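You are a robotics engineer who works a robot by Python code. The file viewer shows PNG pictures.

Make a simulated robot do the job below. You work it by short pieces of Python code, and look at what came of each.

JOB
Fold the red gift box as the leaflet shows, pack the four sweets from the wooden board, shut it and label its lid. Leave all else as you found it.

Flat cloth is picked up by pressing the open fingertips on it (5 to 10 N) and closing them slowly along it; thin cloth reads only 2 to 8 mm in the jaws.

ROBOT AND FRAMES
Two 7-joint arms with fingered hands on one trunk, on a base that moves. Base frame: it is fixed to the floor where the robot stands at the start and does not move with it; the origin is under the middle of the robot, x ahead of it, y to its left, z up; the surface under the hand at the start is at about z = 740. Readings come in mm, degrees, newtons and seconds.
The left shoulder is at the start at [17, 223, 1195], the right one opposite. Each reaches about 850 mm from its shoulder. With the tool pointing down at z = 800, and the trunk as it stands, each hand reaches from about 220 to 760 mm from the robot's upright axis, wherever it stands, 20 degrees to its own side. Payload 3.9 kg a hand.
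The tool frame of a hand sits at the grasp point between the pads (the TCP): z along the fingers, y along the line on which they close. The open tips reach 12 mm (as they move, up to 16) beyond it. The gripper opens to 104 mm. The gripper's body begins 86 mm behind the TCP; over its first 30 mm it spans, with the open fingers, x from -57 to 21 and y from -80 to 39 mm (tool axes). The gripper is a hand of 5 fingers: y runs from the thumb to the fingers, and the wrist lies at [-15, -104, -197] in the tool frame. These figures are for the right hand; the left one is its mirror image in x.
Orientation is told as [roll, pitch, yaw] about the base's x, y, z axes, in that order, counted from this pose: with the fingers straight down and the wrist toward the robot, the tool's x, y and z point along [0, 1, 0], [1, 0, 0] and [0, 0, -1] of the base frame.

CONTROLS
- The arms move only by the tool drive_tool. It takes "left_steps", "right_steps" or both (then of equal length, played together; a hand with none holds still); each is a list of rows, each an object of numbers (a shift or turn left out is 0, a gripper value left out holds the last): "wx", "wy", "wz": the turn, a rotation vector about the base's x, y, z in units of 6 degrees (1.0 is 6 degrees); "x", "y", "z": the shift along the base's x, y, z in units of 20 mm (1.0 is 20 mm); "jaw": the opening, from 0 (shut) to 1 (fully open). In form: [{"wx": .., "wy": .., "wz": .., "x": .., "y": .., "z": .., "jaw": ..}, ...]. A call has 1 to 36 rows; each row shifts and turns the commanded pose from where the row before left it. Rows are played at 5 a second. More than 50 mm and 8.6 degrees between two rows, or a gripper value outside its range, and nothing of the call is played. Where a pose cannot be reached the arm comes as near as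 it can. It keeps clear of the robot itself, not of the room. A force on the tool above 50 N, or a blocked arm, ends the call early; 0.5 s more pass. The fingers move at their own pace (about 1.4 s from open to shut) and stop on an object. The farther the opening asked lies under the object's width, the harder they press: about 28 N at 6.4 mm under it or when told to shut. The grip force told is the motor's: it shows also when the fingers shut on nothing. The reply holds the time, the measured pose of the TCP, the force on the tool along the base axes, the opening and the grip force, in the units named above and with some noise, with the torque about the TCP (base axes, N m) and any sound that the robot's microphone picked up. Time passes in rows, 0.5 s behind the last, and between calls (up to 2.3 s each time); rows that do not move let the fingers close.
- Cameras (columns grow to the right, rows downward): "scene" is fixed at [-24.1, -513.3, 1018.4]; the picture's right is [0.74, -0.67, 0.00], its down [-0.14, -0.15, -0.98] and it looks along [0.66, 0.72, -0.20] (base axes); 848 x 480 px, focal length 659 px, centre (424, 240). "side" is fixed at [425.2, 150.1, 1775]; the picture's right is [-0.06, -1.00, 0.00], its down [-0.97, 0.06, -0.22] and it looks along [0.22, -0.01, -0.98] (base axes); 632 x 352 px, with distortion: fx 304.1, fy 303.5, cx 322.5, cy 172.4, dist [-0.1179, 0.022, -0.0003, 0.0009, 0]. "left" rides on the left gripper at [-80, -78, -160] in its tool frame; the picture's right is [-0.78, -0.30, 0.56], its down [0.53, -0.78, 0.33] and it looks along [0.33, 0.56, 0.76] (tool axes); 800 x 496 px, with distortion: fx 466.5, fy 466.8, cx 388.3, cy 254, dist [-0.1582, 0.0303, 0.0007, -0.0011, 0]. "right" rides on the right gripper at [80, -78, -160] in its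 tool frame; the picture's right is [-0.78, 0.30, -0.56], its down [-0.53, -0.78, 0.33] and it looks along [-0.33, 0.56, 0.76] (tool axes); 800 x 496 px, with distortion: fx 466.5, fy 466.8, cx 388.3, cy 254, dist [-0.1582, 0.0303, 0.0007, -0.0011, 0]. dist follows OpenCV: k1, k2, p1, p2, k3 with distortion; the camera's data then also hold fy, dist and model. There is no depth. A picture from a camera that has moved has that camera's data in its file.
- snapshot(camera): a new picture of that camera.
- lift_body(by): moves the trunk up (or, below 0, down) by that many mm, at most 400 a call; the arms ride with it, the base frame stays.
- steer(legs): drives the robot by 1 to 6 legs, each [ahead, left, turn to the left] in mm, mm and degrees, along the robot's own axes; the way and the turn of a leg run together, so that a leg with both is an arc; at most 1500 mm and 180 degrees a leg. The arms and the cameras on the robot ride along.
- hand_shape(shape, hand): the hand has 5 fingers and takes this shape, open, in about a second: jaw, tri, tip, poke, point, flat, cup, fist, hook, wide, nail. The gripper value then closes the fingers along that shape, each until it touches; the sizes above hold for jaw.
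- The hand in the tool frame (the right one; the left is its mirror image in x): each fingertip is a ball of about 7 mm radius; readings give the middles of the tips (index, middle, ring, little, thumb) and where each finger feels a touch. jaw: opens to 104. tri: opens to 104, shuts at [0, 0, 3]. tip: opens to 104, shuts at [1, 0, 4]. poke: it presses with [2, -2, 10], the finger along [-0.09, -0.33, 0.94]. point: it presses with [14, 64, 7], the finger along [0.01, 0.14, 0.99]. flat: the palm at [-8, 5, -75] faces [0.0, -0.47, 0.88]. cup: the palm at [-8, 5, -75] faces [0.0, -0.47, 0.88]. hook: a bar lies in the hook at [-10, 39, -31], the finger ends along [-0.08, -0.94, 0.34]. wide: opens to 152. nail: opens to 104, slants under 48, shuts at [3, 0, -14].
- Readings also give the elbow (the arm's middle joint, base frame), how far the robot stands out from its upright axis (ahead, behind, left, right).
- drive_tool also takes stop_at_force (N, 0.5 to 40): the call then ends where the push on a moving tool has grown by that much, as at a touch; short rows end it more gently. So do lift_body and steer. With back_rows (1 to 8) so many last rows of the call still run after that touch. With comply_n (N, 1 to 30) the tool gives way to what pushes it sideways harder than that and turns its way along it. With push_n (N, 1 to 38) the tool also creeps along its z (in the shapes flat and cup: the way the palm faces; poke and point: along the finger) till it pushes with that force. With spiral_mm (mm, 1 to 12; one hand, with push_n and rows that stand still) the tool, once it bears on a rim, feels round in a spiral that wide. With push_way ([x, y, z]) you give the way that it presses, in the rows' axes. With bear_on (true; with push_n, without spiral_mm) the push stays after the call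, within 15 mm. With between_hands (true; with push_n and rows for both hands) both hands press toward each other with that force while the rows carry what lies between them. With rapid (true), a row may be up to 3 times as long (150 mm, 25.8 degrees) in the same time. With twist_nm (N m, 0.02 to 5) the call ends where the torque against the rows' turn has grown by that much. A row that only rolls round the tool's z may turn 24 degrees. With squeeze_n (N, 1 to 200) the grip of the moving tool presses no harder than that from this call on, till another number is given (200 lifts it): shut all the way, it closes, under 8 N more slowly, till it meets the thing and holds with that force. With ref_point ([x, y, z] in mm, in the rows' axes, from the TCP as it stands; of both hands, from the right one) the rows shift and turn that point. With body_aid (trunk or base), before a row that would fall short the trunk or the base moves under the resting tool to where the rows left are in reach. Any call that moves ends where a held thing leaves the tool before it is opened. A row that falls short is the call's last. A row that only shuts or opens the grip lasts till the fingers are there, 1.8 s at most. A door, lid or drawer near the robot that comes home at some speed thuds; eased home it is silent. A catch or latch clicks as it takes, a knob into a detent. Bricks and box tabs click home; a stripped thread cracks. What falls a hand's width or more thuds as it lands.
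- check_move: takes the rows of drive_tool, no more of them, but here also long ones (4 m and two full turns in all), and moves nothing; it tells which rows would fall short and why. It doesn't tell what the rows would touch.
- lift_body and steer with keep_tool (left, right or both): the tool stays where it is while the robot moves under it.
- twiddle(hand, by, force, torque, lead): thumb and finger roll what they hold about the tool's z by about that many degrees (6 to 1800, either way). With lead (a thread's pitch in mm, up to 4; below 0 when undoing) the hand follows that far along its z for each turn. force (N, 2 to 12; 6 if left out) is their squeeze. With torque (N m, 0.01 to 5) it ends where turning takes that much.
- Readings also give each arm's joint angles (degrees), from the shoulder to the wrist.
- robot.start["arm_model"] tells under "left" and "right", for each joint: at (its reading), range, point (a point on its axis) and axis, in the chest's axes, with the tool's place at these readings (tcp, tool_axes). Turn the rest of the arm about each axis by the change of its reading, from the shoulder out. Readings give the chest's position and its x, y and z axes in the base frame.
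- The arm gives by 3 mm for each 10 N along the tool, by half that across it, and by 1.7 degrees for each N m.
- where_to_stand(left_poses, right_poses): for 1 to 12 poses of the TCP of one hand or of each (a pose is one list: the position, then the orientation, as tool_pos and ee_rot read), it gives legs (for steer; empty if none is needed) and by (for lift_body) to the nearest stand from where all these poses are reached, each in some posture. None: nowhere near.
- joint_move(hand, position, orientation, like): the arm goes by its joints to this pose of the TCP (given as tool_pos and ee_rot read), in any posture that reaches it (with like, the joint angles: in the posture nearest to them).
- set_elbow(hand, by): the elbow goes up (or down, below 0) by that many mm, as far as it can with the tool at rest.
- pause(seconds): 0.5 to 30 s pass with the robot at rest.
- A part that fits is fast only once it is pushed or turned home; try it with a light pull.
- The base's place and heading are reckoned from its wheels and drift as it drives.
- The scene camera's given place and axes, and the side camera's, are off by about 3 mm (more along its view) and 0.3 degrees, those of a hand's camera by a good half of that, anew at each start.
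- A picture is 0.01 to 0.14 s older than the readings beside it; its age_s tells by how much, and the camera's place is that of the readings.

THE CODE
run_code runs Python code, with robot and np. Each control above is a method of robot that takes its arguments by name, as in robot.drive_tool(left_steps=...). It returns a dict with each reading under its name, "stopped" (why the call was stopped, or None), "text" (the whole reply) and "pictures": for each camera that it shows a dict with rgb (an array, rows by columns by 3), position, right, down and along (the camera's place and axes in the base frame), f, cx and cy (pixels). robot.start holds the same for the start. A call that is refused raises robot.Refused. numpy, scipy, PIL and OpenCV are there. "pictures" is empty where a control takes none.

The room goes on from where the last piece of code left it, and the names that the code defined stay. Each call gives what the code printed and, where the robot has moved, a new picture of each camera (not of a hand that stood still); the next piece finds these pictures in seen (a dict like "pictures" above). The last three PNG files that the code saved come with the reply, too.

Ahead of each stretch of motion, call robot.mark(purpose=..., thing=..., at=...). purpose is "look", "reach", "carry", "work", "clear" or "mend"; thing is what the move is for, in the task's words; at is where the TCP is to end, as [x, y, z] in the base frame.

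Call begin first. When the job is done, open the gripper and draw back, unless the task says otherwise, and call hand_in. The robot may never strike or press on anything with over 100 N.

Request:
begin()

```text
The code runs in /workdir/runs/start0.
time: 0.0
left_tool_pos: [371.4, 408.7, 897.9]
left_ee_rot: [-0.1, 0.0, -0.1]
left_wrist_force: [0.5, -0.3, -0.5]
left_moment: [0.02, -0.02, 0.0]
left_finger_gap: 103.5
left_finger_force: 0.0
left_shape: jaw
left_fingertips: [[-6.2, 58.0, 3.3], [10.8, 59.5, 4.5], [28.3, 59.4, 0.5], [43.4, 56.7, -19.4], [0.0, -58.8, 2.5]]
left_joint angles: [-15.2, 55.4, 19.3, 123.7, 49.9, -71.8, 18.4]
left_elbow: [-16.5, 499.0, 1017.4]
right_tool_pos: [502.6, 36.9, 909.5]
right_ee_rot: [-0.1, 0.0, 0.0]
right_wrist_force: [0.1, 0.5, -0.5]
right_moment: [-0.02, 0.0, 0.03]
right_finger_gap: 103.7
right_finger_force: 0.2
right_shape: jaw
right_fingertips: [[5.8, 58.0, 3.2], [-10.6, 59.3, 4.2], [-27.6, 58.6, 0.4], [-43.0, 55.9, -19.2], [-0.2, -59.0, 2.0]]
right_joint angles: [61.9, 10.0, -69.8, 94.1, -154.6, 93.0, -110.6]
right_elbow: [303.0, -261.5, 1043.4]
trunk travel left (down, up): [-310.0, 81.0]
robot x, y, heading: [-2.7, -1.9, 0.3]
stands out: [578.0, 361.0, 574.0, 324.0]
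chest position: [-23.3, 3.3, 1195.0]
chest axes: [[0.9997, 0.0, -0.0258], [0.0, 1.0, -0.0019], [0.0258, 0.0019, 0.9997]]
at 0 s; pictures: scene, right, left, side
```

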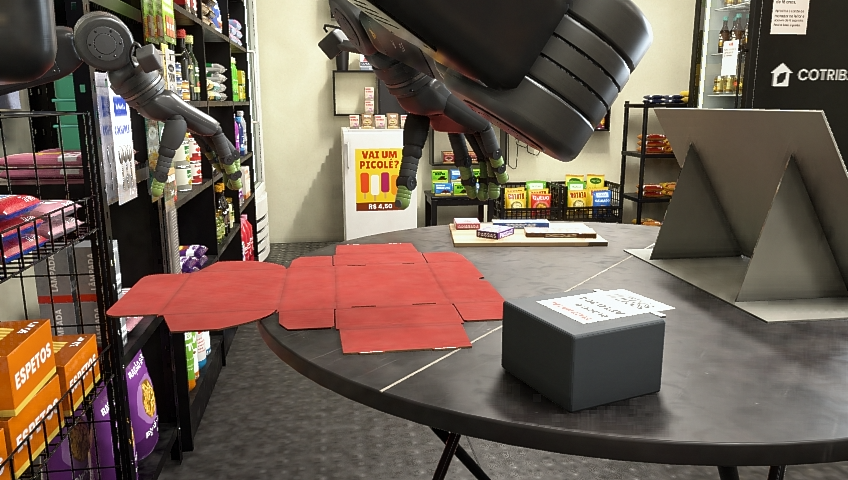

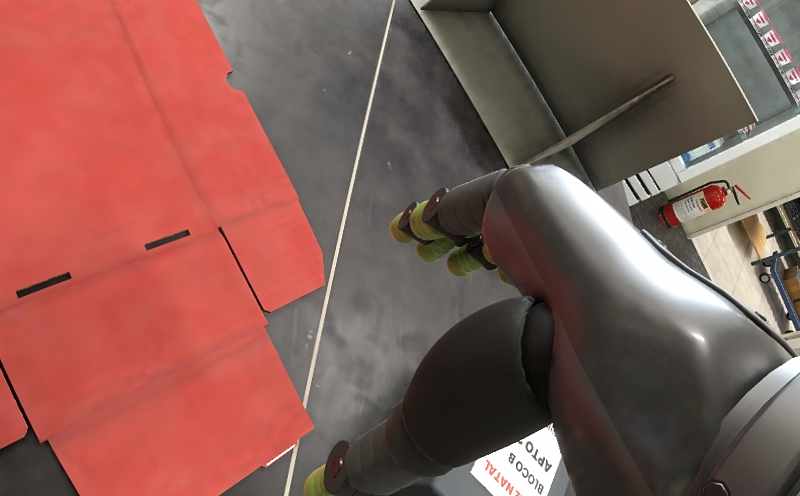

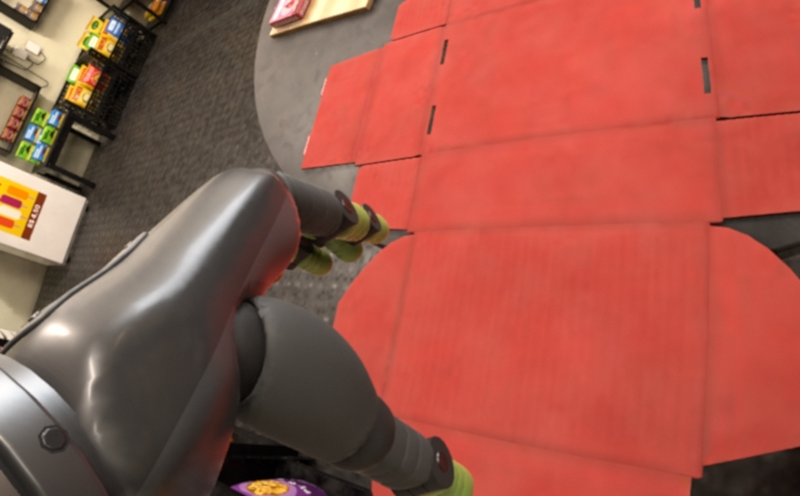

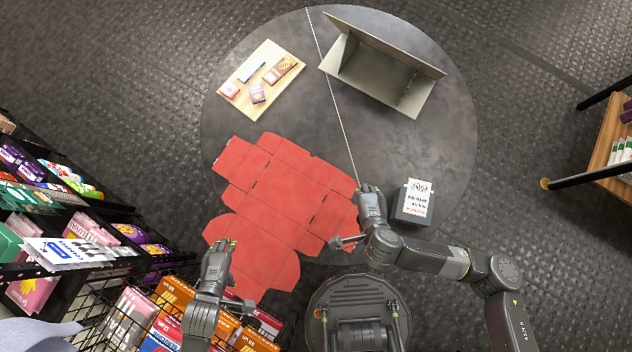

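```python
import numpy as np, cv2, json
from PIL import Image
s=robot.start
print(s.keys())
for k,v in s['pictures'].items():
    print(k,{kk:(vv if kk!='rgb' else vv.shape) for kk,vv in v.items()})
print(s['arm_model'])
def save(p,name,scale=2,crop=None):
    im=p['rgb'] if isinstance(p,dict) else p
    if crop: im=im[crop[1]:crop[3],crop[0]:crop[2]]
    im=cv2.resize(im,None,fx=scale,fy=scale,interpolation=cv2.INTER_CUBIC)
    Image.fromarray(im).save(name)
save(s['pictures']['side'],'side.png',4,(170,0,500,330))
save(s['pictures']['scene'],'scene.png',2)
```

```text
dict_keys(['stopped', 'text', 'time', 'left_tool_pos', 'left_ee_rot', 'left_wrist_force', 'left_moment', 'left_finger_gap', 'left_finger_force', 'left_shape', 'left_fingertips', 'left_joint angles', 'left_elbow', 'right_tool_pos', 'right_ee_rot', 'right_wrist_force', 'right_moment', 'right_finger_gap', 'right_finger_force', 'right_shape', 'right_fingertips', 'right_joint angles', 'right_elbow', 'trunk travel left (down, up)', 'robot x, y, heading', 'stands out', 'chest position', 'chest axes', 'pictures', 'arm_model'])
scene {'position': array([ -24.1, -513.3, 1018.4]), 'right': array([ 0.7384, -0.6744,  0.    ]), 'down': array([-0.1363, -0.1493, -0.9794]), 'along': array([ 0.6605,  0.7231, -0.2021]), 'f': 659.4, 'cx': 424.0, 'cy': 240.0, 'age_s': 0.066, 'rgb': (480, 848, 3)}
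right {'position': array([ 424.9,  114.6, 1070.8]), 'right': array([ 0.2946, -0.7764,  0.5571]), 'down': array([-0.7774, -0.5338, -0.3328]), 'along': array([ 0.5558, -0.335 , -0.7608]), 'f': 466.5, 'cx': 388.3, 'cy': 254.0, 'fy': 466.8, 'dist': array([-0.1582,  0.0303,  0.0007, -0.0011,  0.    ]), 'model': 'radial', 'age_s': 0.04, 'rgb': (496, 800, 3)}
left {'position': array([ 294.5,  326.9, 1058.6]), 'right': array([-0.295 , -0.7777, -0.5551]), 'down': array([-0.7776,  0.533 , -0.3336]), 'along': array([ 0.5553,  0.3332, -0.7619]), 'f': 466.5, 'cx': 388.3, 'cy': 254.0, 'fy': 466.8, 'dist': array([-0.1582,  0.0303,  0.0007, -0.0011,  0.    ]), 'model': 'radial', 'age_s': 0.024, 'rgb': (496, 800, 3)}
side {'position': array([ 425.2,  150.1, 1775. ]), 'right': array([-0.0569, -0.9984,  0.    ]), 'down': array([-0.9744,  0.0555, -0.2181]), 'along': array([ 0.2177, -0.0124, -0.9759]), 'f': 304.1, 'cx': 322.5, 'cy': 172.4, 'fy': 303.5, 'dist': array([-0.1179,  0.022 , -0.0003,  0.0009,  0.    ]), 'model': 'radial', 'age_s': 0.089, 'rgb': (352, 632, 3)}
{'left': {'at': [-15.21, 55.42, 19.33, 123.66, 49.89, -71.85, 18.39], 'range': [[-66.0, 170.0], [-23.0, 147.0], [-147.0, 147.0], [2.0, 144.0], [-164.0, 164.0], [-115.0, 115.0], [-172.0, 172.0]], 'point': [[39.5, 151.2, 0.9], [39.5, 220.8, 1.0], [24.9, 301.8, -52.6], [10.4, 494.6, -177.6], [105.9, 481.3, -155.9], [290.9, 419.5, -90.8], [325.1, 419.6, -133.9]], 'axis': [[0.0, -1.0, -0.0019], [0.9651, 0.0006, -0.2619], [0.1487, -0.8244, 0.5461], [0.116, -0.5339, -0.8375], [-0.8998, 0.3005, -0.3163], [-0.2469, -0.9484, -0.1989], [-0.6222, -0.0022, 0.7829]], 'slides': [False, False, False, False, False, False, False], 'tcp': [400.4, 405.1, -285.4], 'tool_axes': [[-0.0001, 1.0, 0.0028], [0.9997, 0.0, 0.0258], [0.0258, 0.0028, -0.9997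]]}, 'right': {'at': [61.92, 10.01, -69.85, 94.14, -154.56, 92.99, -110.59], 'range': [[-66.0, 170.0], [-23.0, 147.0], [-147.0, 147.0], [2.0, 144.0], [-164.0, 164.0], [-115.0, 115.0], [-172.0, 172.0]], 'point': [[39.5, -155.8, 0.3], [39.5, -225.3, 0.2], [124.9, -242.3, -45.4], [330.3, -263.5, -147.1], [371.6, -175.2, -130.7], [421.4, 16.9, -76.8], [455.7, 17.0, -119.9]], 'axis': [[0.0, -1.0, -0.0019], [-0.4704, 0.0017, -0.8825], [0.869, -0.1729, -0.4635], [0.3887, -0.3409, 0.856], [0.2425, 0.9341, 0.2619], [-0.7329, 0.3533, -0.5815], [0.6222, 0.0022, -0.7829]], 'slides': [False, False, False, False, False, False, False], 'tcp': [530.9, 32.4, -271.3], 'tool_axes': [[-0.0001, 1.0, 0.0028], [0.9997, 0.0, 0.0258], [0.0258, 0.0028, -0.9997]]}}
at 0 s; pictures: side.png, scene.png
```

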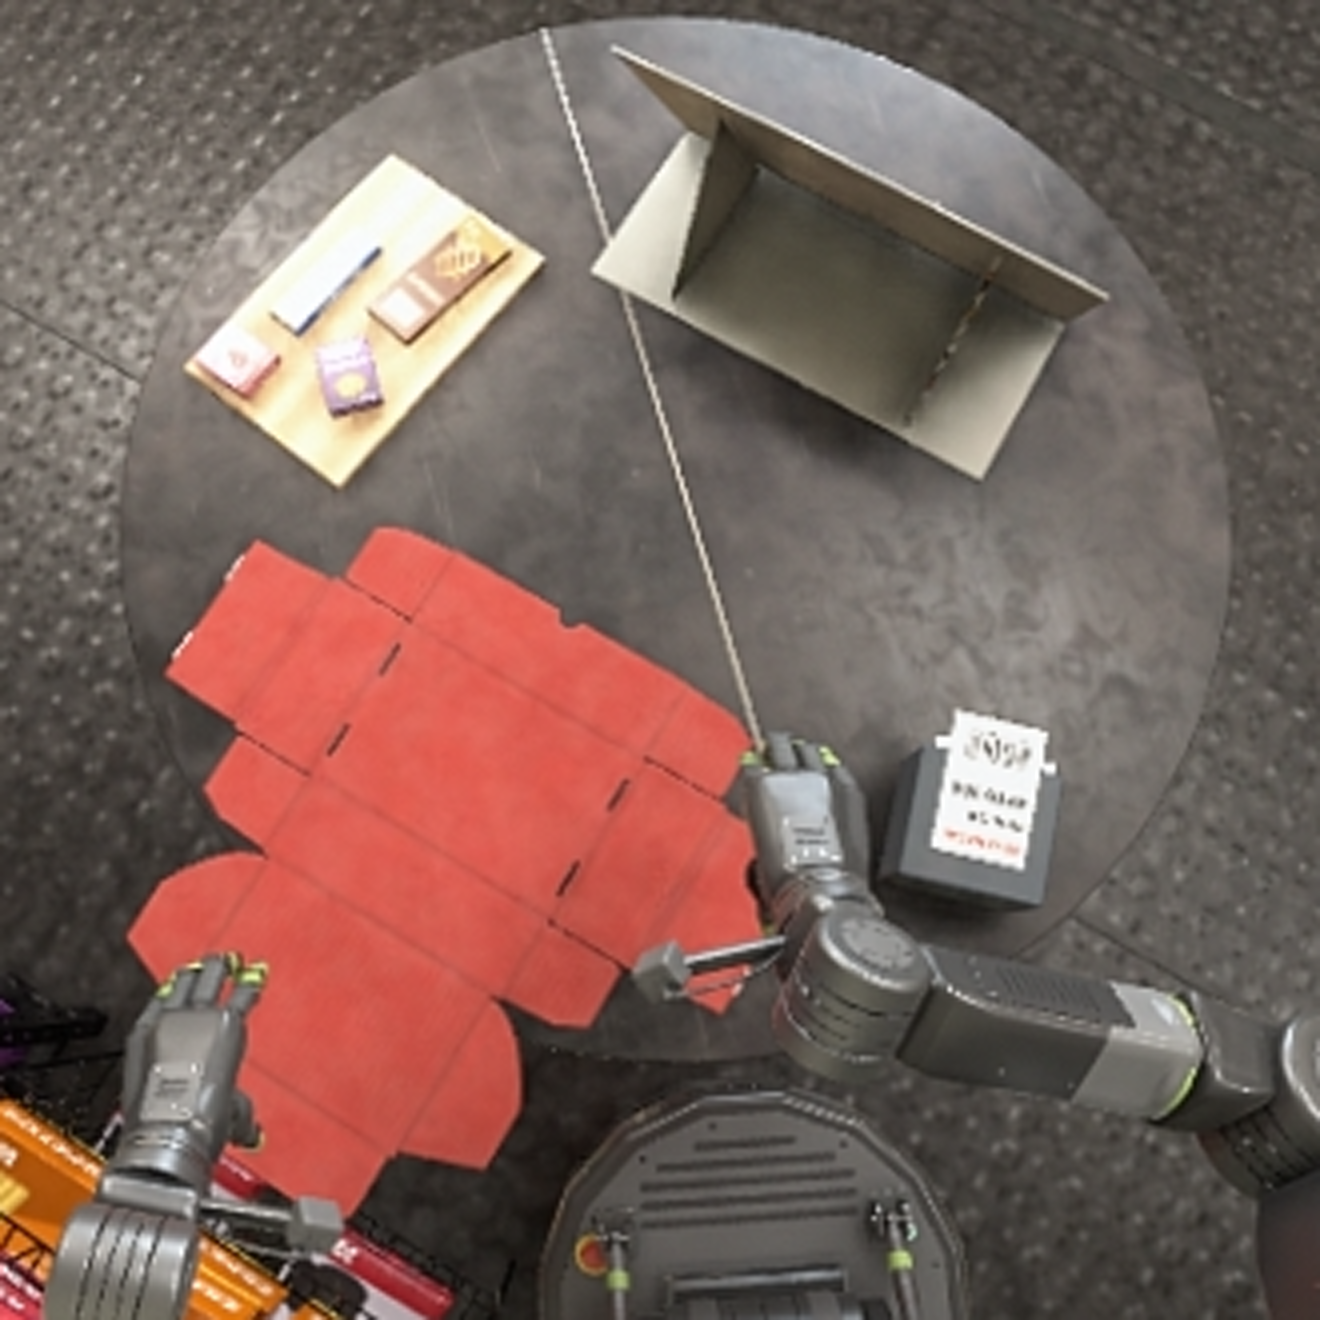

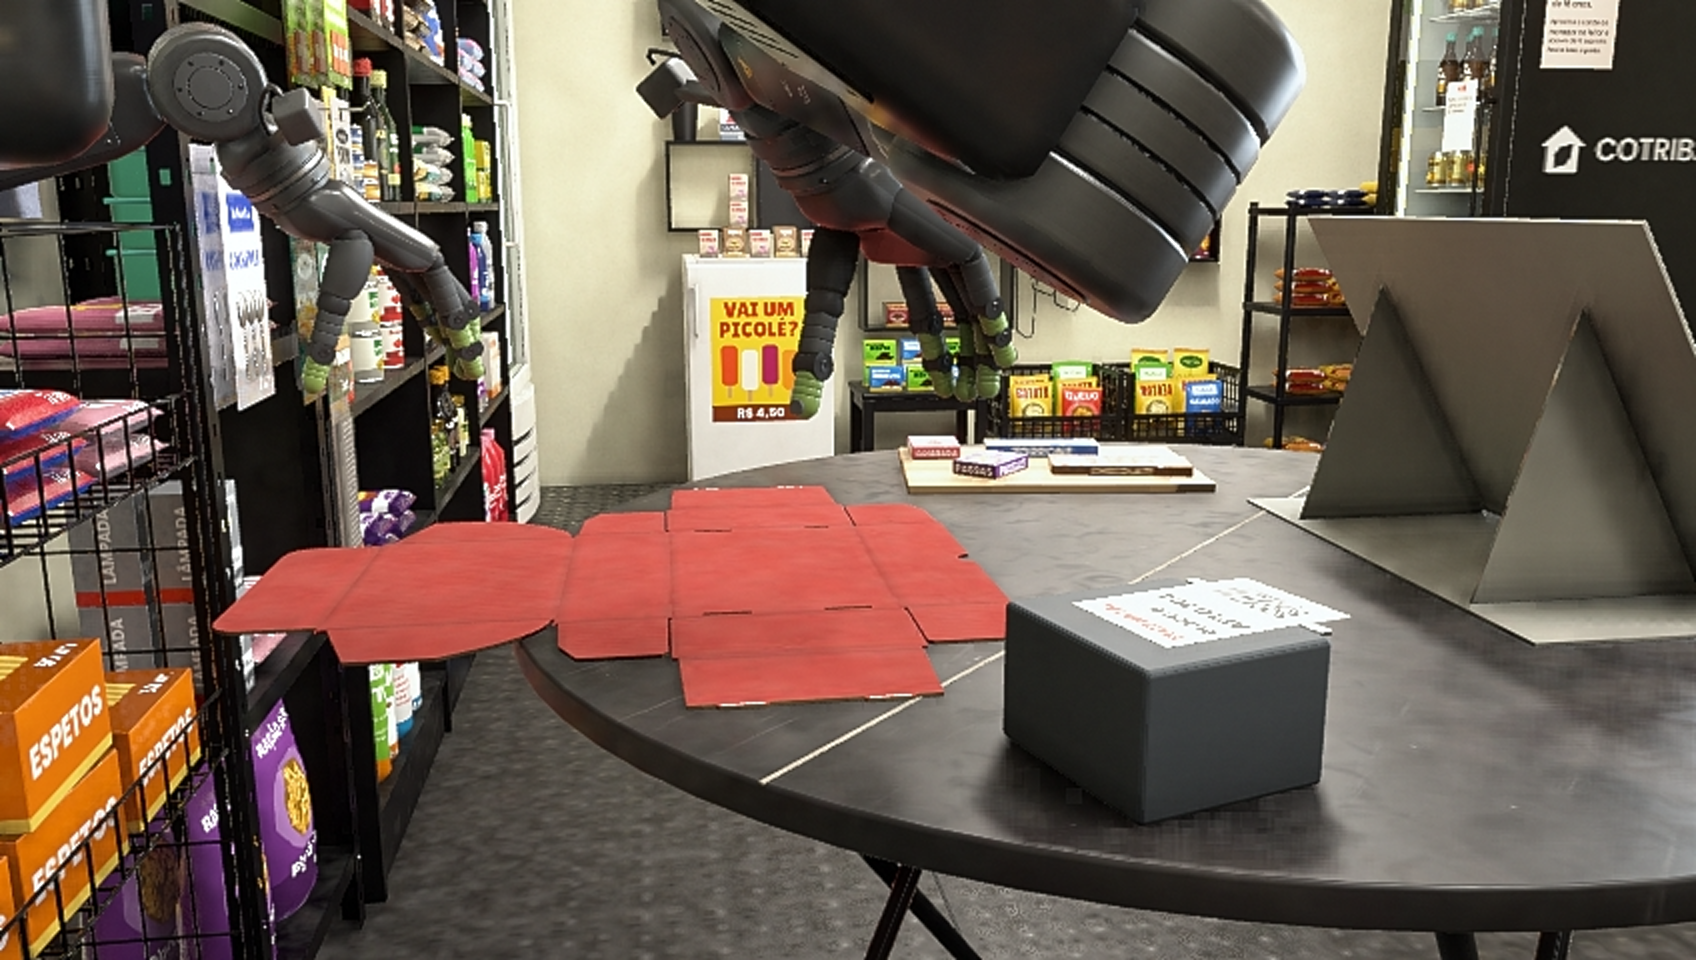

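```python
def K(p):
    return np.array([[p['f'],0,p['cx']],[0,p.get('fy',p['f']),p['cy']],[0,0,1.]])
def D(p): return np.array(p.get('dist',np.zeros(5)),float)
def Rcam(p): return np.array([p['right'],p['down'],p['along']],float)
def proj(p,P):
    P=np.asarray(P,float); sh=P.shape[:-1]
    c=(P.reshape(-1,3)-p['position'])@Rcam(p).T
    z=c[:,2]; x=c[:,0]/z; y=c[:,1]/z
    k1,k2,p1,p2,k3=D(p); r2=x*x+y*y
    f=1+k1*r2+k2*r2*r2+k3*r2**3
    xd=x*f+2*p1*x*y+p2*(r2+2*x*x); yd=y*f+p1*(r2+2*y*y)+2*p2*x*y
    k=K(p); uv=np.stack([k[0,0]*xd+k[0,2],k[1,1]*yd+k[1,2]],-1)
    uv[(z<=1)|(r2>2.2)]=-1e4
    return uv.reshape(sh+(2,))
def ray(p,uv):
    uv=np.asarray(uv,float).reshape(-1,1,2)
    n=cv2.undistortPointsIter(uv,K(p),D(p),None,None,(cv2.TERM_CRITERIA_COUNT|cv2.TERM_CRITERIA_EPS,50,1e-9)).reshape(-1,2)
    d=np.c_[n,np.ones(len(n))]@Rcam(p)
    return d/np.linalg.norm(d,axis=1)[:,None]
def onz(p,uv,z):
    d=ray(p,uv); t=(z-p['position'][2])/d[:,2]
    return (p['position']+d*t[:,None]).squeeze()
def tri(obs):
    A=np.zeros((3,3));b=np.zeros(3)
    for p,uv in obs:
        d=ray(p,uv)[0];M=np.eye(3)-np.outer(d,d);A+=M;b+=M@p['position']
    X=np.linalg.solve(A,b)
    return X,[float(np.linalg.norm(np.cross(X-p['position'],ray(p,uv)[0]))) for p,uv in obs]
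def ortho(p,z,x0,x1,y0,y1,res=1.0,grid=100,name=None):
    xs=np.arange(x1,x0,-res); ys=np.arange(y1,y0,-res)
    X,Y=np.meshgrid(xs,ys,indexing='ij')
    uv=proj(p,np.stack([X,Y,np.full_like(X,z)],-1)).astype(np.float32)
    im=cv2.remap(p['rgb'],uv[...,0],uv[...,1],cv2.INTER_CUBIC).copy()
    if grid:
        for x in np.arange(np.ceil(x0/grid)*grid,x1,grid):
            r=int((x1-x)/res); im[r,::3]=(0,255,255); cv2.putText(im,'%d'%x,(2,r-2),0,0.45,(255,255,0),1)
        for y in np.arange(np.ceil(y0/grid)*grid,y1,grid):
            c=int((y1-y)/res)
            if c<im.shape[1]: im[::3,c]=(0,255,255); cv2.putText(im,'%d'%y,(c+2,12),0,0.45,(255,255,0),1)
    if name: Image.fromarray(im).save(name)
    return im
P0=s['pictures']
ortho(P0['side'],740.,50,1400,-600,700,1.0,100,'o_side.png')
ortho(P0['side'],0.,-600,2200,-1800,1600,2.5,200,'o_floor.png')
save(P0['side'],'side_full.png',2.6)
```

```text
Traceback (most recent call last):
  File "code2", line 45, in <module>
    ortho(P0['side'],0.,-600,2200,-1800,1600,2.5,200,'o_floor.png')
    ~~~~~^^^^^^^^^^^^^^^^^^^^^^^^^^^^^^^^^^^^^^^^^^^^^^^^^^^^^^^^^^
  File "code2", line 37, in ortho
    r=int((x1-x)/res); im[r,::3]=(0,255,255); cv2.putText(im,'%d'%x,(2,r-2),0,0.45,(255,255,0),1)
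                       ~~^^^^^^^
IndexError: index 1120 is out of bounds for axis 0 with size 1120
at 0 s; pictures: o_side.png
```

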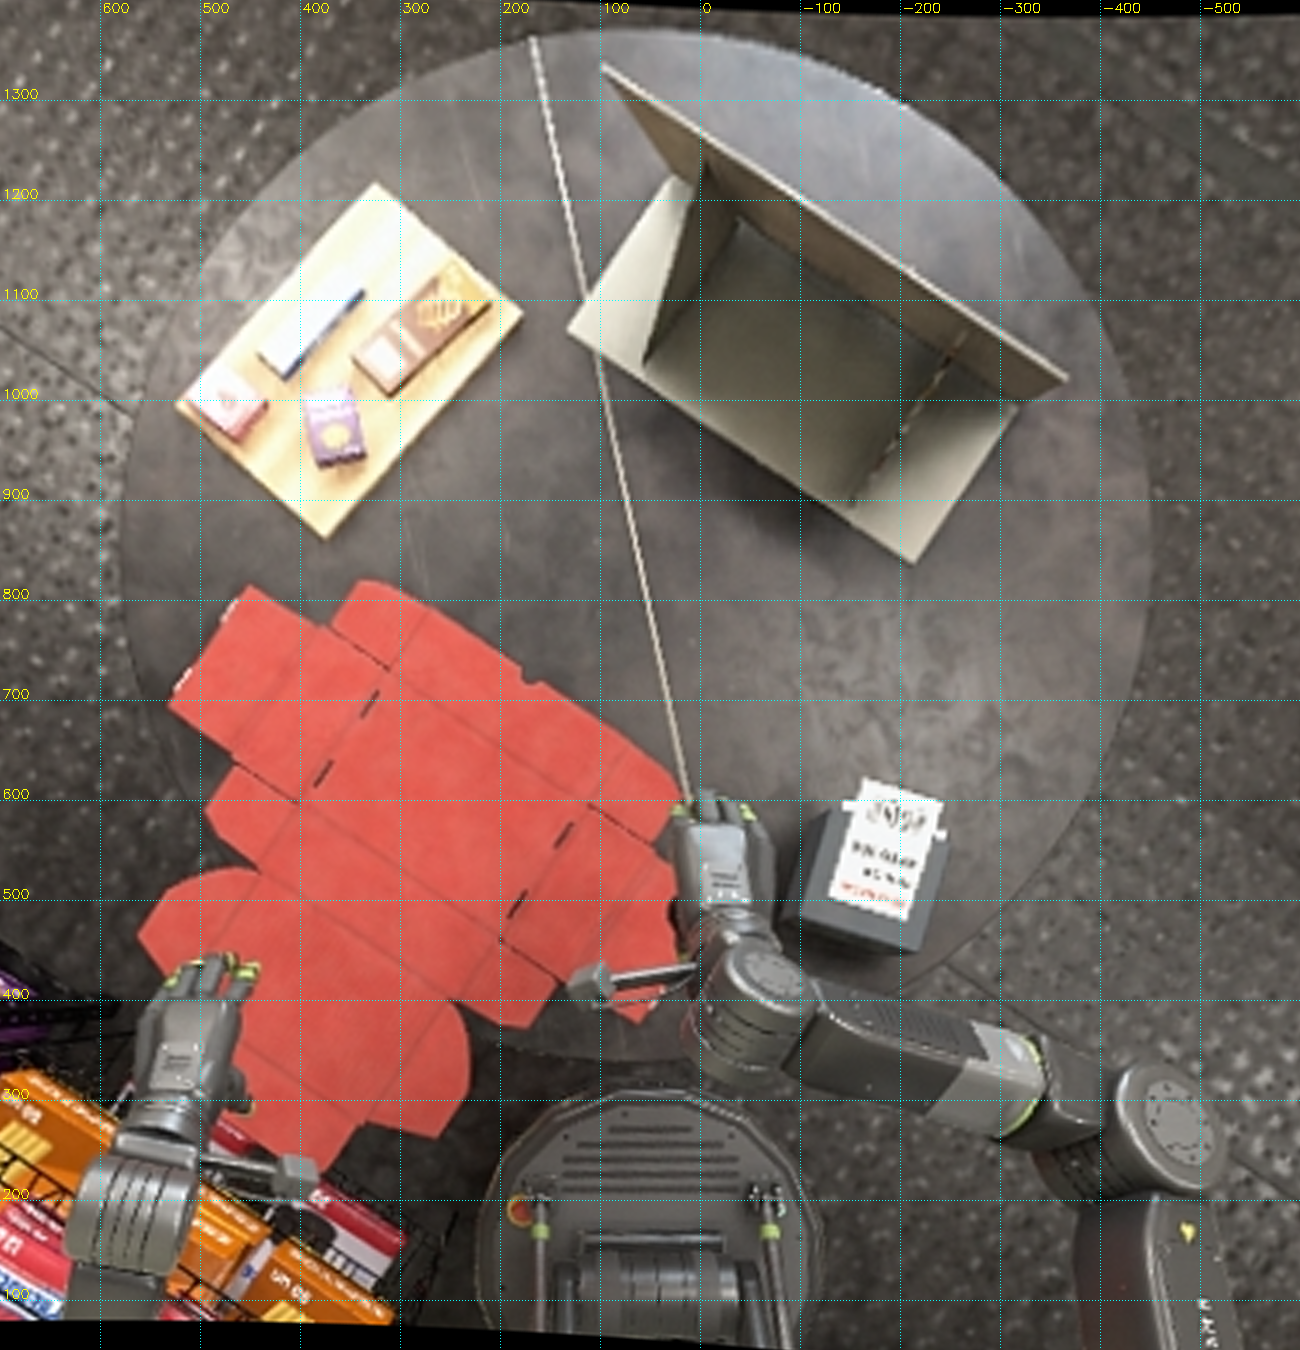

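```python
def ortho(p,z,x0,x1,y0,y1,res=1.0,grid=100,name=None):
    xs=np.arange(x1,x0,-res); ys=np.arange(y1,y0,-res)
    X,Y=np.meshgrid(xs,ys,indexing='ij')
    uv=proj(p,np.stack([X,Y,np.full_like(X,z)],-1)).astype(np.float32)
    im=cv2.remap(p['rgb'],uv[...,0],uv[...,1],cv2.INTER_CUBIC).copy()
    if grid:
        for x in np.arange(np.ceil(x0/grid)*grid,x1,grid):
            r=int((x1-x)/res)
            if r<im.shape[0]: im[r,::4]=(0,255,255); cv2.putText(im,'%d'%x,(2,r-2),0,0.45,(255,255,0),1)
        for y in np.arange(np.ceil(y0/grid)*grid,y1,grid):
            c=int((y1-y)/res)
            if c<im.shape[1]: im[::4,c]=(0,255,255); cv2.putText(im,'%d'%y,(c+2,12),0,0.45,(255,255,0),1)
    if name: Image.fromarray(im).save(name)
    return im
ortho(P0['side'],0.,-600,2200,-2200,1800,2.5,200,'o_floor.png')
save(P0['side'],'side_full.png',2.6)
save(P0['right'],'r.png',2)
```

```text
at 0 s; pictures: o_floor.png, side_full.png, r.png
```

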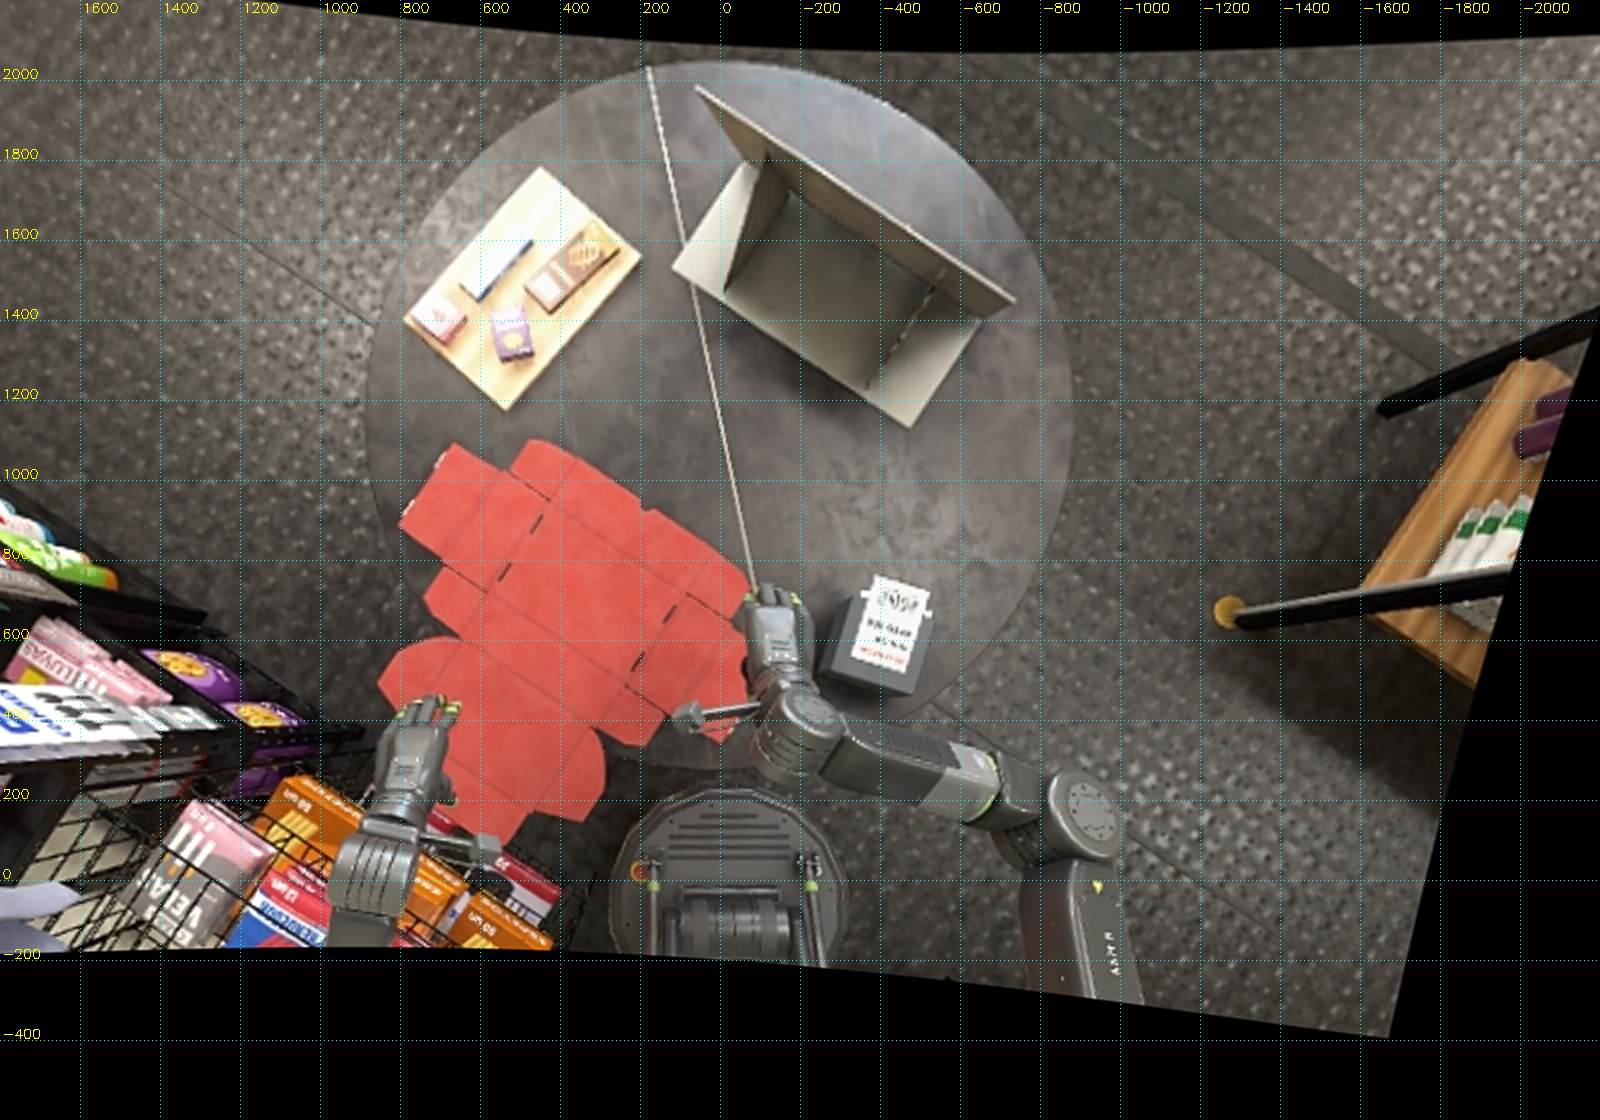

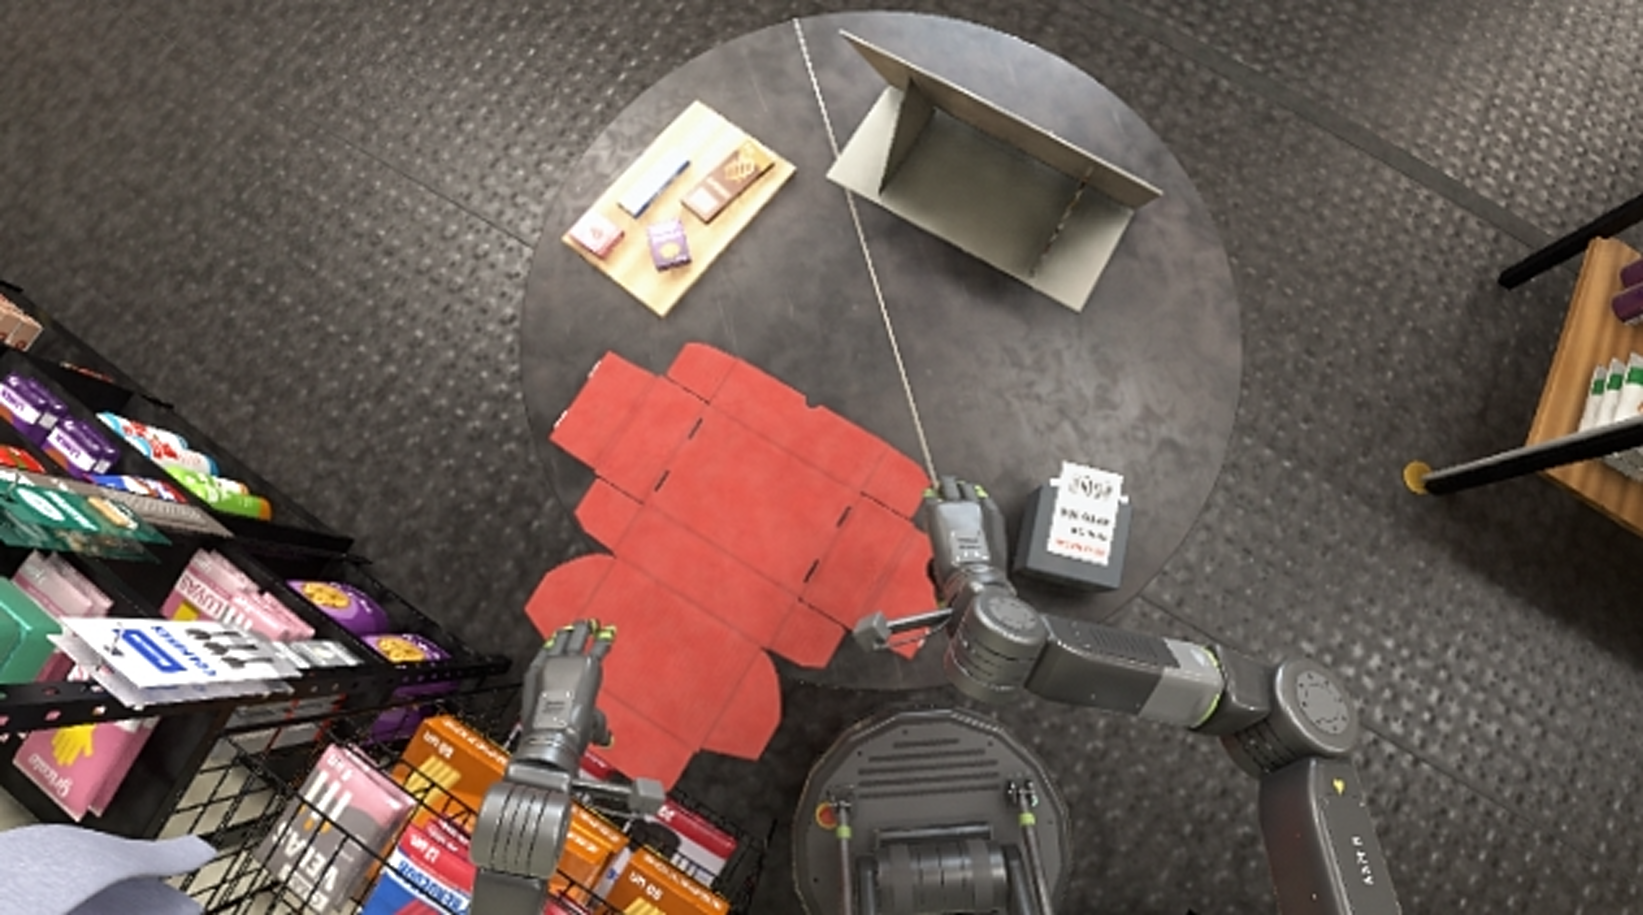

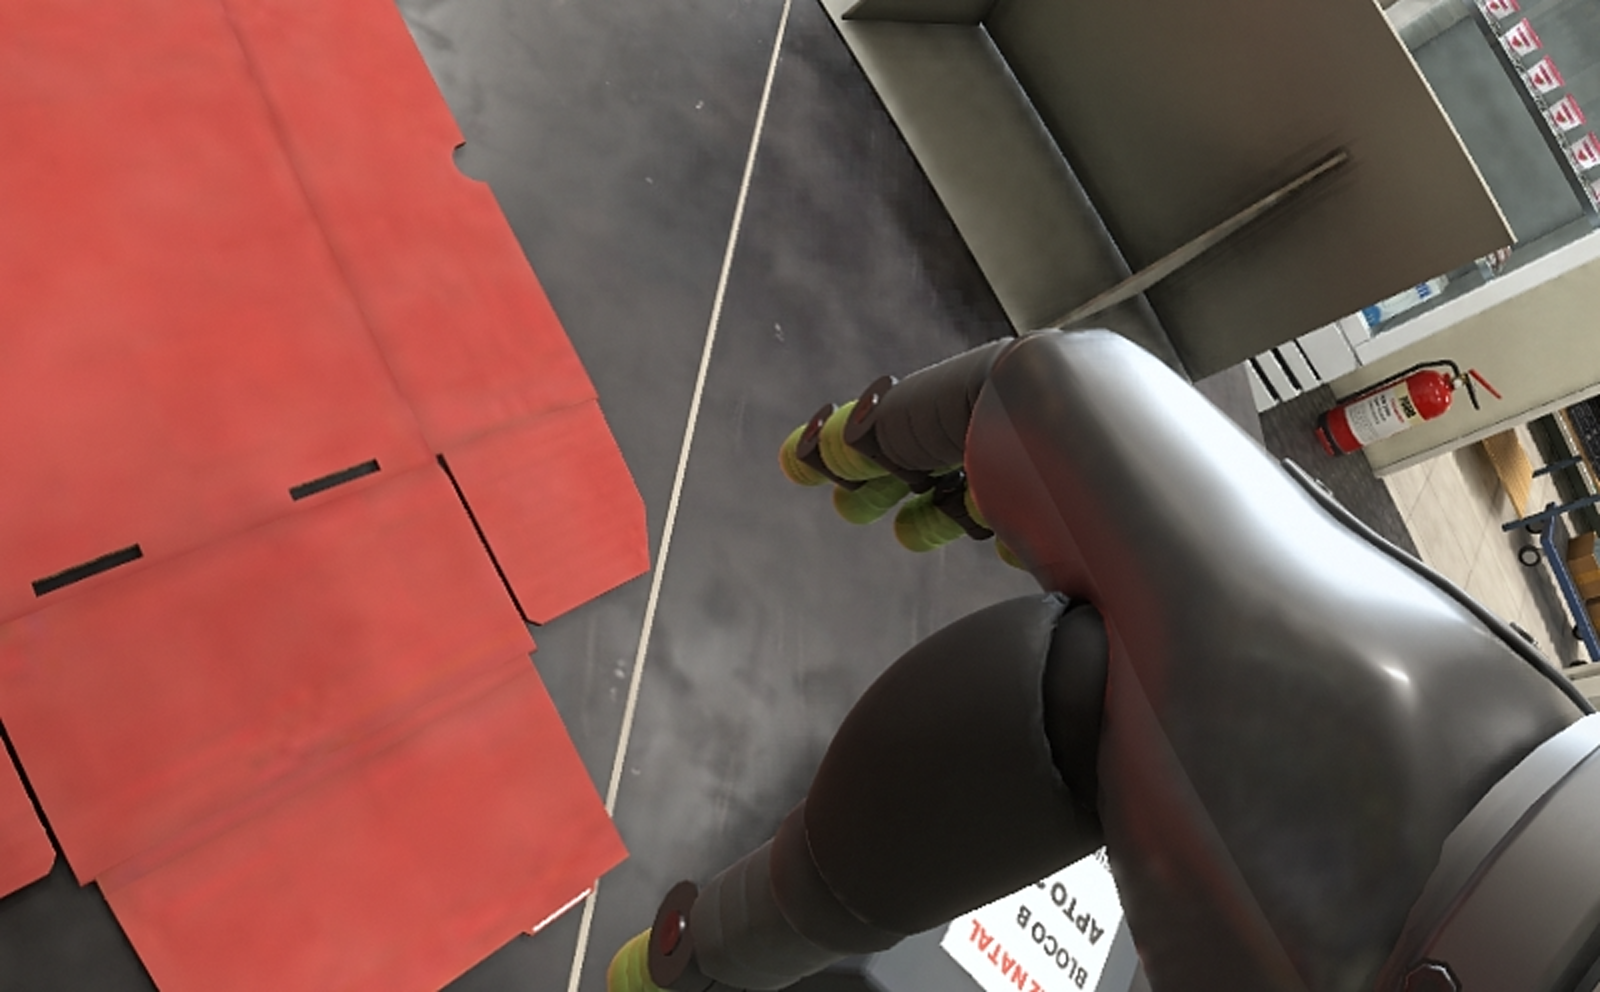

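```python
def avg(cam,n=6):
    ps=[robot.snapshot(camera=cam) for i in range(n)]
    ps=[q['pictures'][cam] for q in ps]
    p=dict(ps[-1]); p['rgb']=np.mean([q['rgb'].astype(float) for q in ps],0).round().astype(np.uint8)
    return p
r=robot.snapshot(camera='side'); print(r.keys()); print(r['text'])
A={c:avg(c,5) for c in ['side','scene','left','right']}
print('easel top L',tri([(A['scene'],(655,110)),(A['side'],(323,12))]))
print('easel top R',tri([(A['scene'],(822,110)),(A['side'],(447,74)),(A['right'],(757,121))]))
print('easel base nearL',tri([(A['scene'],(624,250)),(A['side'],(318,68))]))
print('easel base nearR',tri([(A['scene'],(767,321)),(A['side'],(415,119.5))]))
for nm,pose in [('purple',[970,365,770,0,0,0]),('choc',[1060,280,770,0,0,0]),('pink',[990,470,770,0,0,0]),('blue',[1060,390,770,0,0,0])]:
    try: print(nm,robot.where_to_stand(left_poses=[pose])['text'])
    except Exception as e: print(nm,e)
save(A['scene'],'a.png',4,(90,220,520,380))
save(A['left'],'l.png',2)
```

```text
dict_keys(['stopped', 'text', 'taken', 'pictures'])
taken
easel top L (array([1102.63595672,  106.54112575, 1005.61287827]), [4.801523043000022, 4.801523043000025])
easel top R (array([ 867.21173072, -238.49743586, 1009.21101344]), [3.576228479566458, 4.146052127842542, 1.1995389276534605])
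easel base nearL (array([1064.95182277,  128.09164742,  748.78584373]), [3.868110821720636, 3.868110821720354])
easel base nearR (array([ 835.22236267, -214.6169764 ,  747.16457584]), [2.9454557409261133, 2.94545574092614])
purple legs: [[225.0, 75.0, 0.0], [0.0, 0.0, -15.0]]
by: -200.0
choc legs: [[225.0, 75.0, 0.0], [0.0, 0.0, -15.0]]
by: -200.0
pink legs: [[225.0, 75.0, 0.0], [0.0, 0.0, -15.0]]
by: -200.0
blue legs: [[675.0, 600.0, 0.0], [0.0, 0.0, -30.0]]
by: 0.0
at 0 s; pictures: scene, side, a.png, l.png
```

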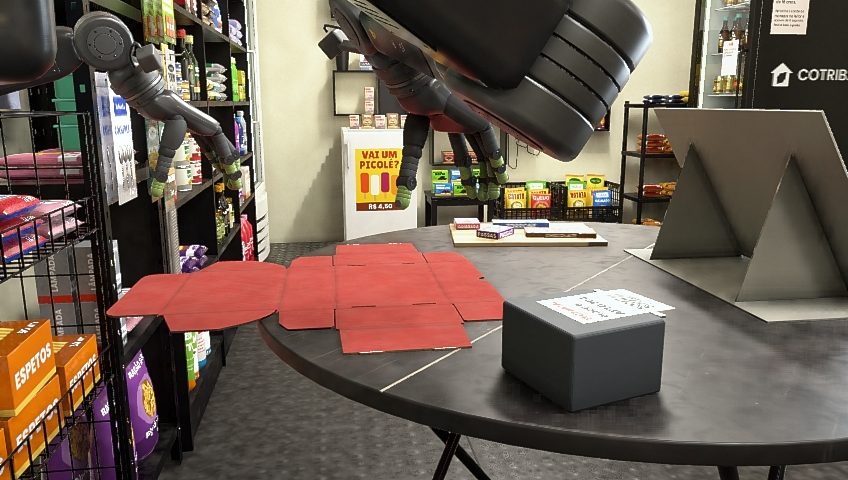

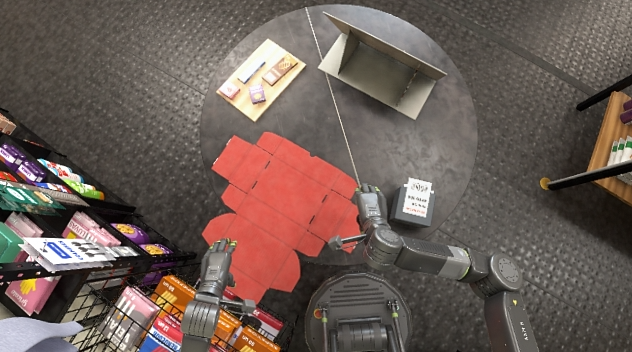

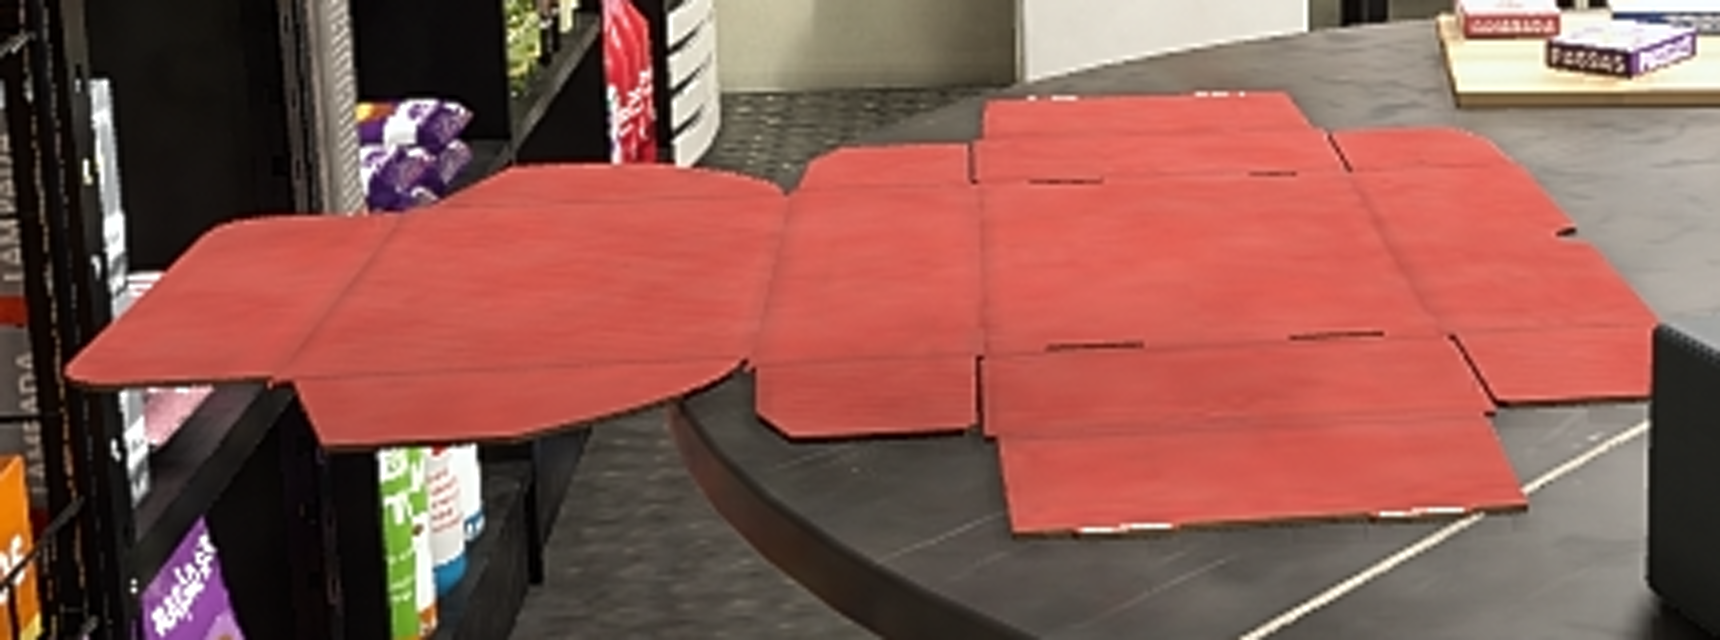

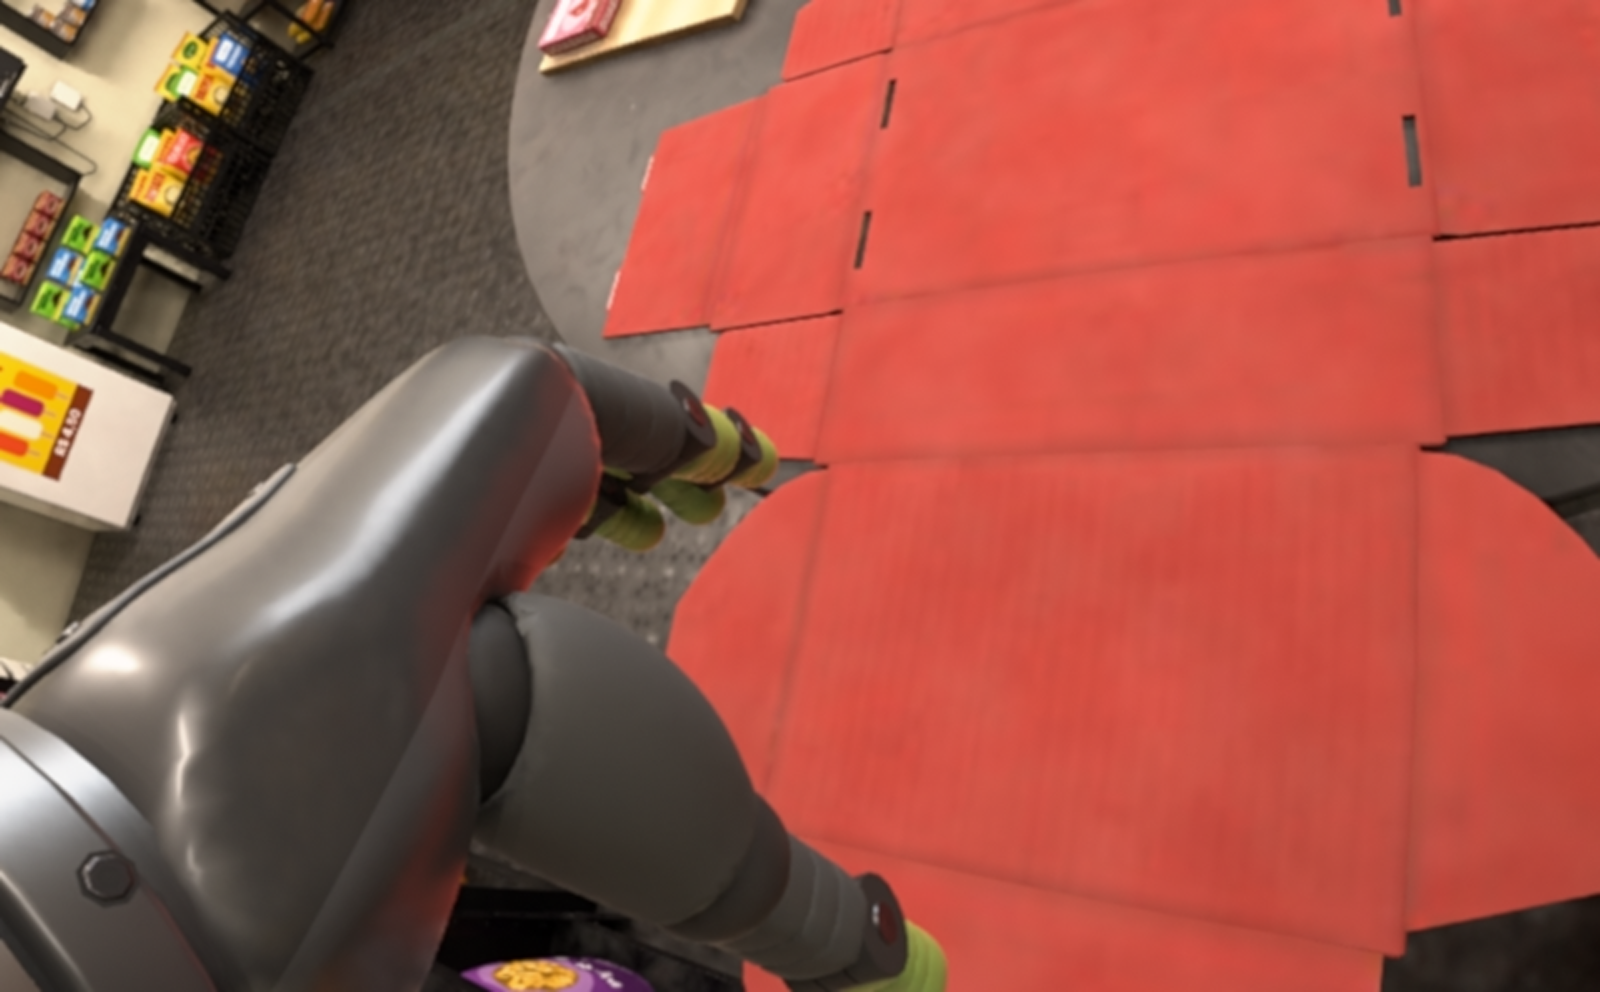

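```python
# box frame: u along the long side (toward robot's right), v toward the box front
def boxframe(c,ang):
    v=np.array([np.cos(np.radians(ang)),np.sin(np.radians(ang)),0]); u=np.array([v[1],-v[0],0])
    return np.array([c[0],c[1],0.]),u,v
def orthob(p,z,fr,u0,u1,v0,v1,res=0.5,grid=50,name=None):
    c,u,v=fr
    U,V=np.meshgrid(np.arange(u0,u1,res),np.arange(v1,v0,-res))
    P=c+U[...,None]*u+V[...,None]*v; P[...,2]=z
    uv=proj(p,P).astype(np.float32)
    im=cv2.remap(p['rgb'],uv[...,0],uv[...,1],cv2.INTER_CUBIC).copy()
    if grid:
        for x in np.arange(np.ceil(v0/grid)*grid,v1,grid):
            r=int((v1-x)/res)
            if r<im.shape[0]: im[r,::6]=(0,255,255); cv2.putText(im,'%d'%x,(2,r-2),0,0.45,(255,255,0),1)
        for y in np.arange(np.ceil(u0/grid)*grid,u1,grid):
            cc=int((y-u0)/res)
            if cc<im.shape[1]: im[::6,cc]=(0,255,255); cv2.putText(im,'%d'%y,(cc+2,12),0,0.45,(255,255,0),1)
    if name: Image.fromarray(im).save(name)
    return im
# slots seen by several cameras
print(tri([(A['scene'],(90+1045/4,220+348/4)),(A['left'],(1416/2,185/2)),(A['right'],(33/2,590/2))]))
print(tri([(A['scene'],(90+1142/4,220+345/4)),(A['left'],(1408/2,116/2)),(A['right'],(141/2,551/2))]))
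print(tri([(A['scene'],(90+1030/4,220+181/4)),(A['left'],(858/2,267/2))]))
print(tri([(A['scene'],(90+1297/4,220+173/4)),(A['left'],(892/2,80/2))]))
print(tri([(A['scene'],(90+1527/4,220+506/4)),(A['right'],(628/2,855/2))]))
print(tri([(A['scene'],(90+985/4,220+101/4)),(A['left'],(604/2,337/2))]))
print(tri([(A['scene'],(90+295/4,220+381/4)),(A['left'],(1407/2,930/2))]))
fr=boxframe((595,255),-33.)
orthob(A['left'],742,fr,-320,320,-420,200,0.5,50,'l.png')
orthob(A['right'],742,fr,-320,320,-420,200,0.5,50,'r.png')
orthob(A['side'],742,fr,-320,320,-420,200,0.5,50,'a.png')
```

```text
(array([480.74997149, 189.47544857, 747.60955733]), [2.344210120667783, 0.8246548835789289, 1.7645550251320876])
(array([508.07483092, 171.08791801, 746.56654403]), [2.536653270654996, 1.2621407452928743, 1.4375446718048654])
(array([612.92382407, 380.08150048, 747.76821139]), [2.8305132509957485, 2.830513250995542])
(array([708.94261029, 316.46790182, 746.87596936]), [2.537625982532989, 2.537625982533341])
(array([496.05404806, -22.8554646 , 746.50367556]), [1.3790989205994675, 1.379098920599492])
(array([691.26008697, 524.91595436, 748.28279065]), [2.7432357489147448, 2.7432357489145827])
(array([280.76776302, 329.0576313 , 746.67738114]), [1.3402236067837412, 1.3402236067836935])
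at 0 s; pictures: l.png, r.png, a.png
```

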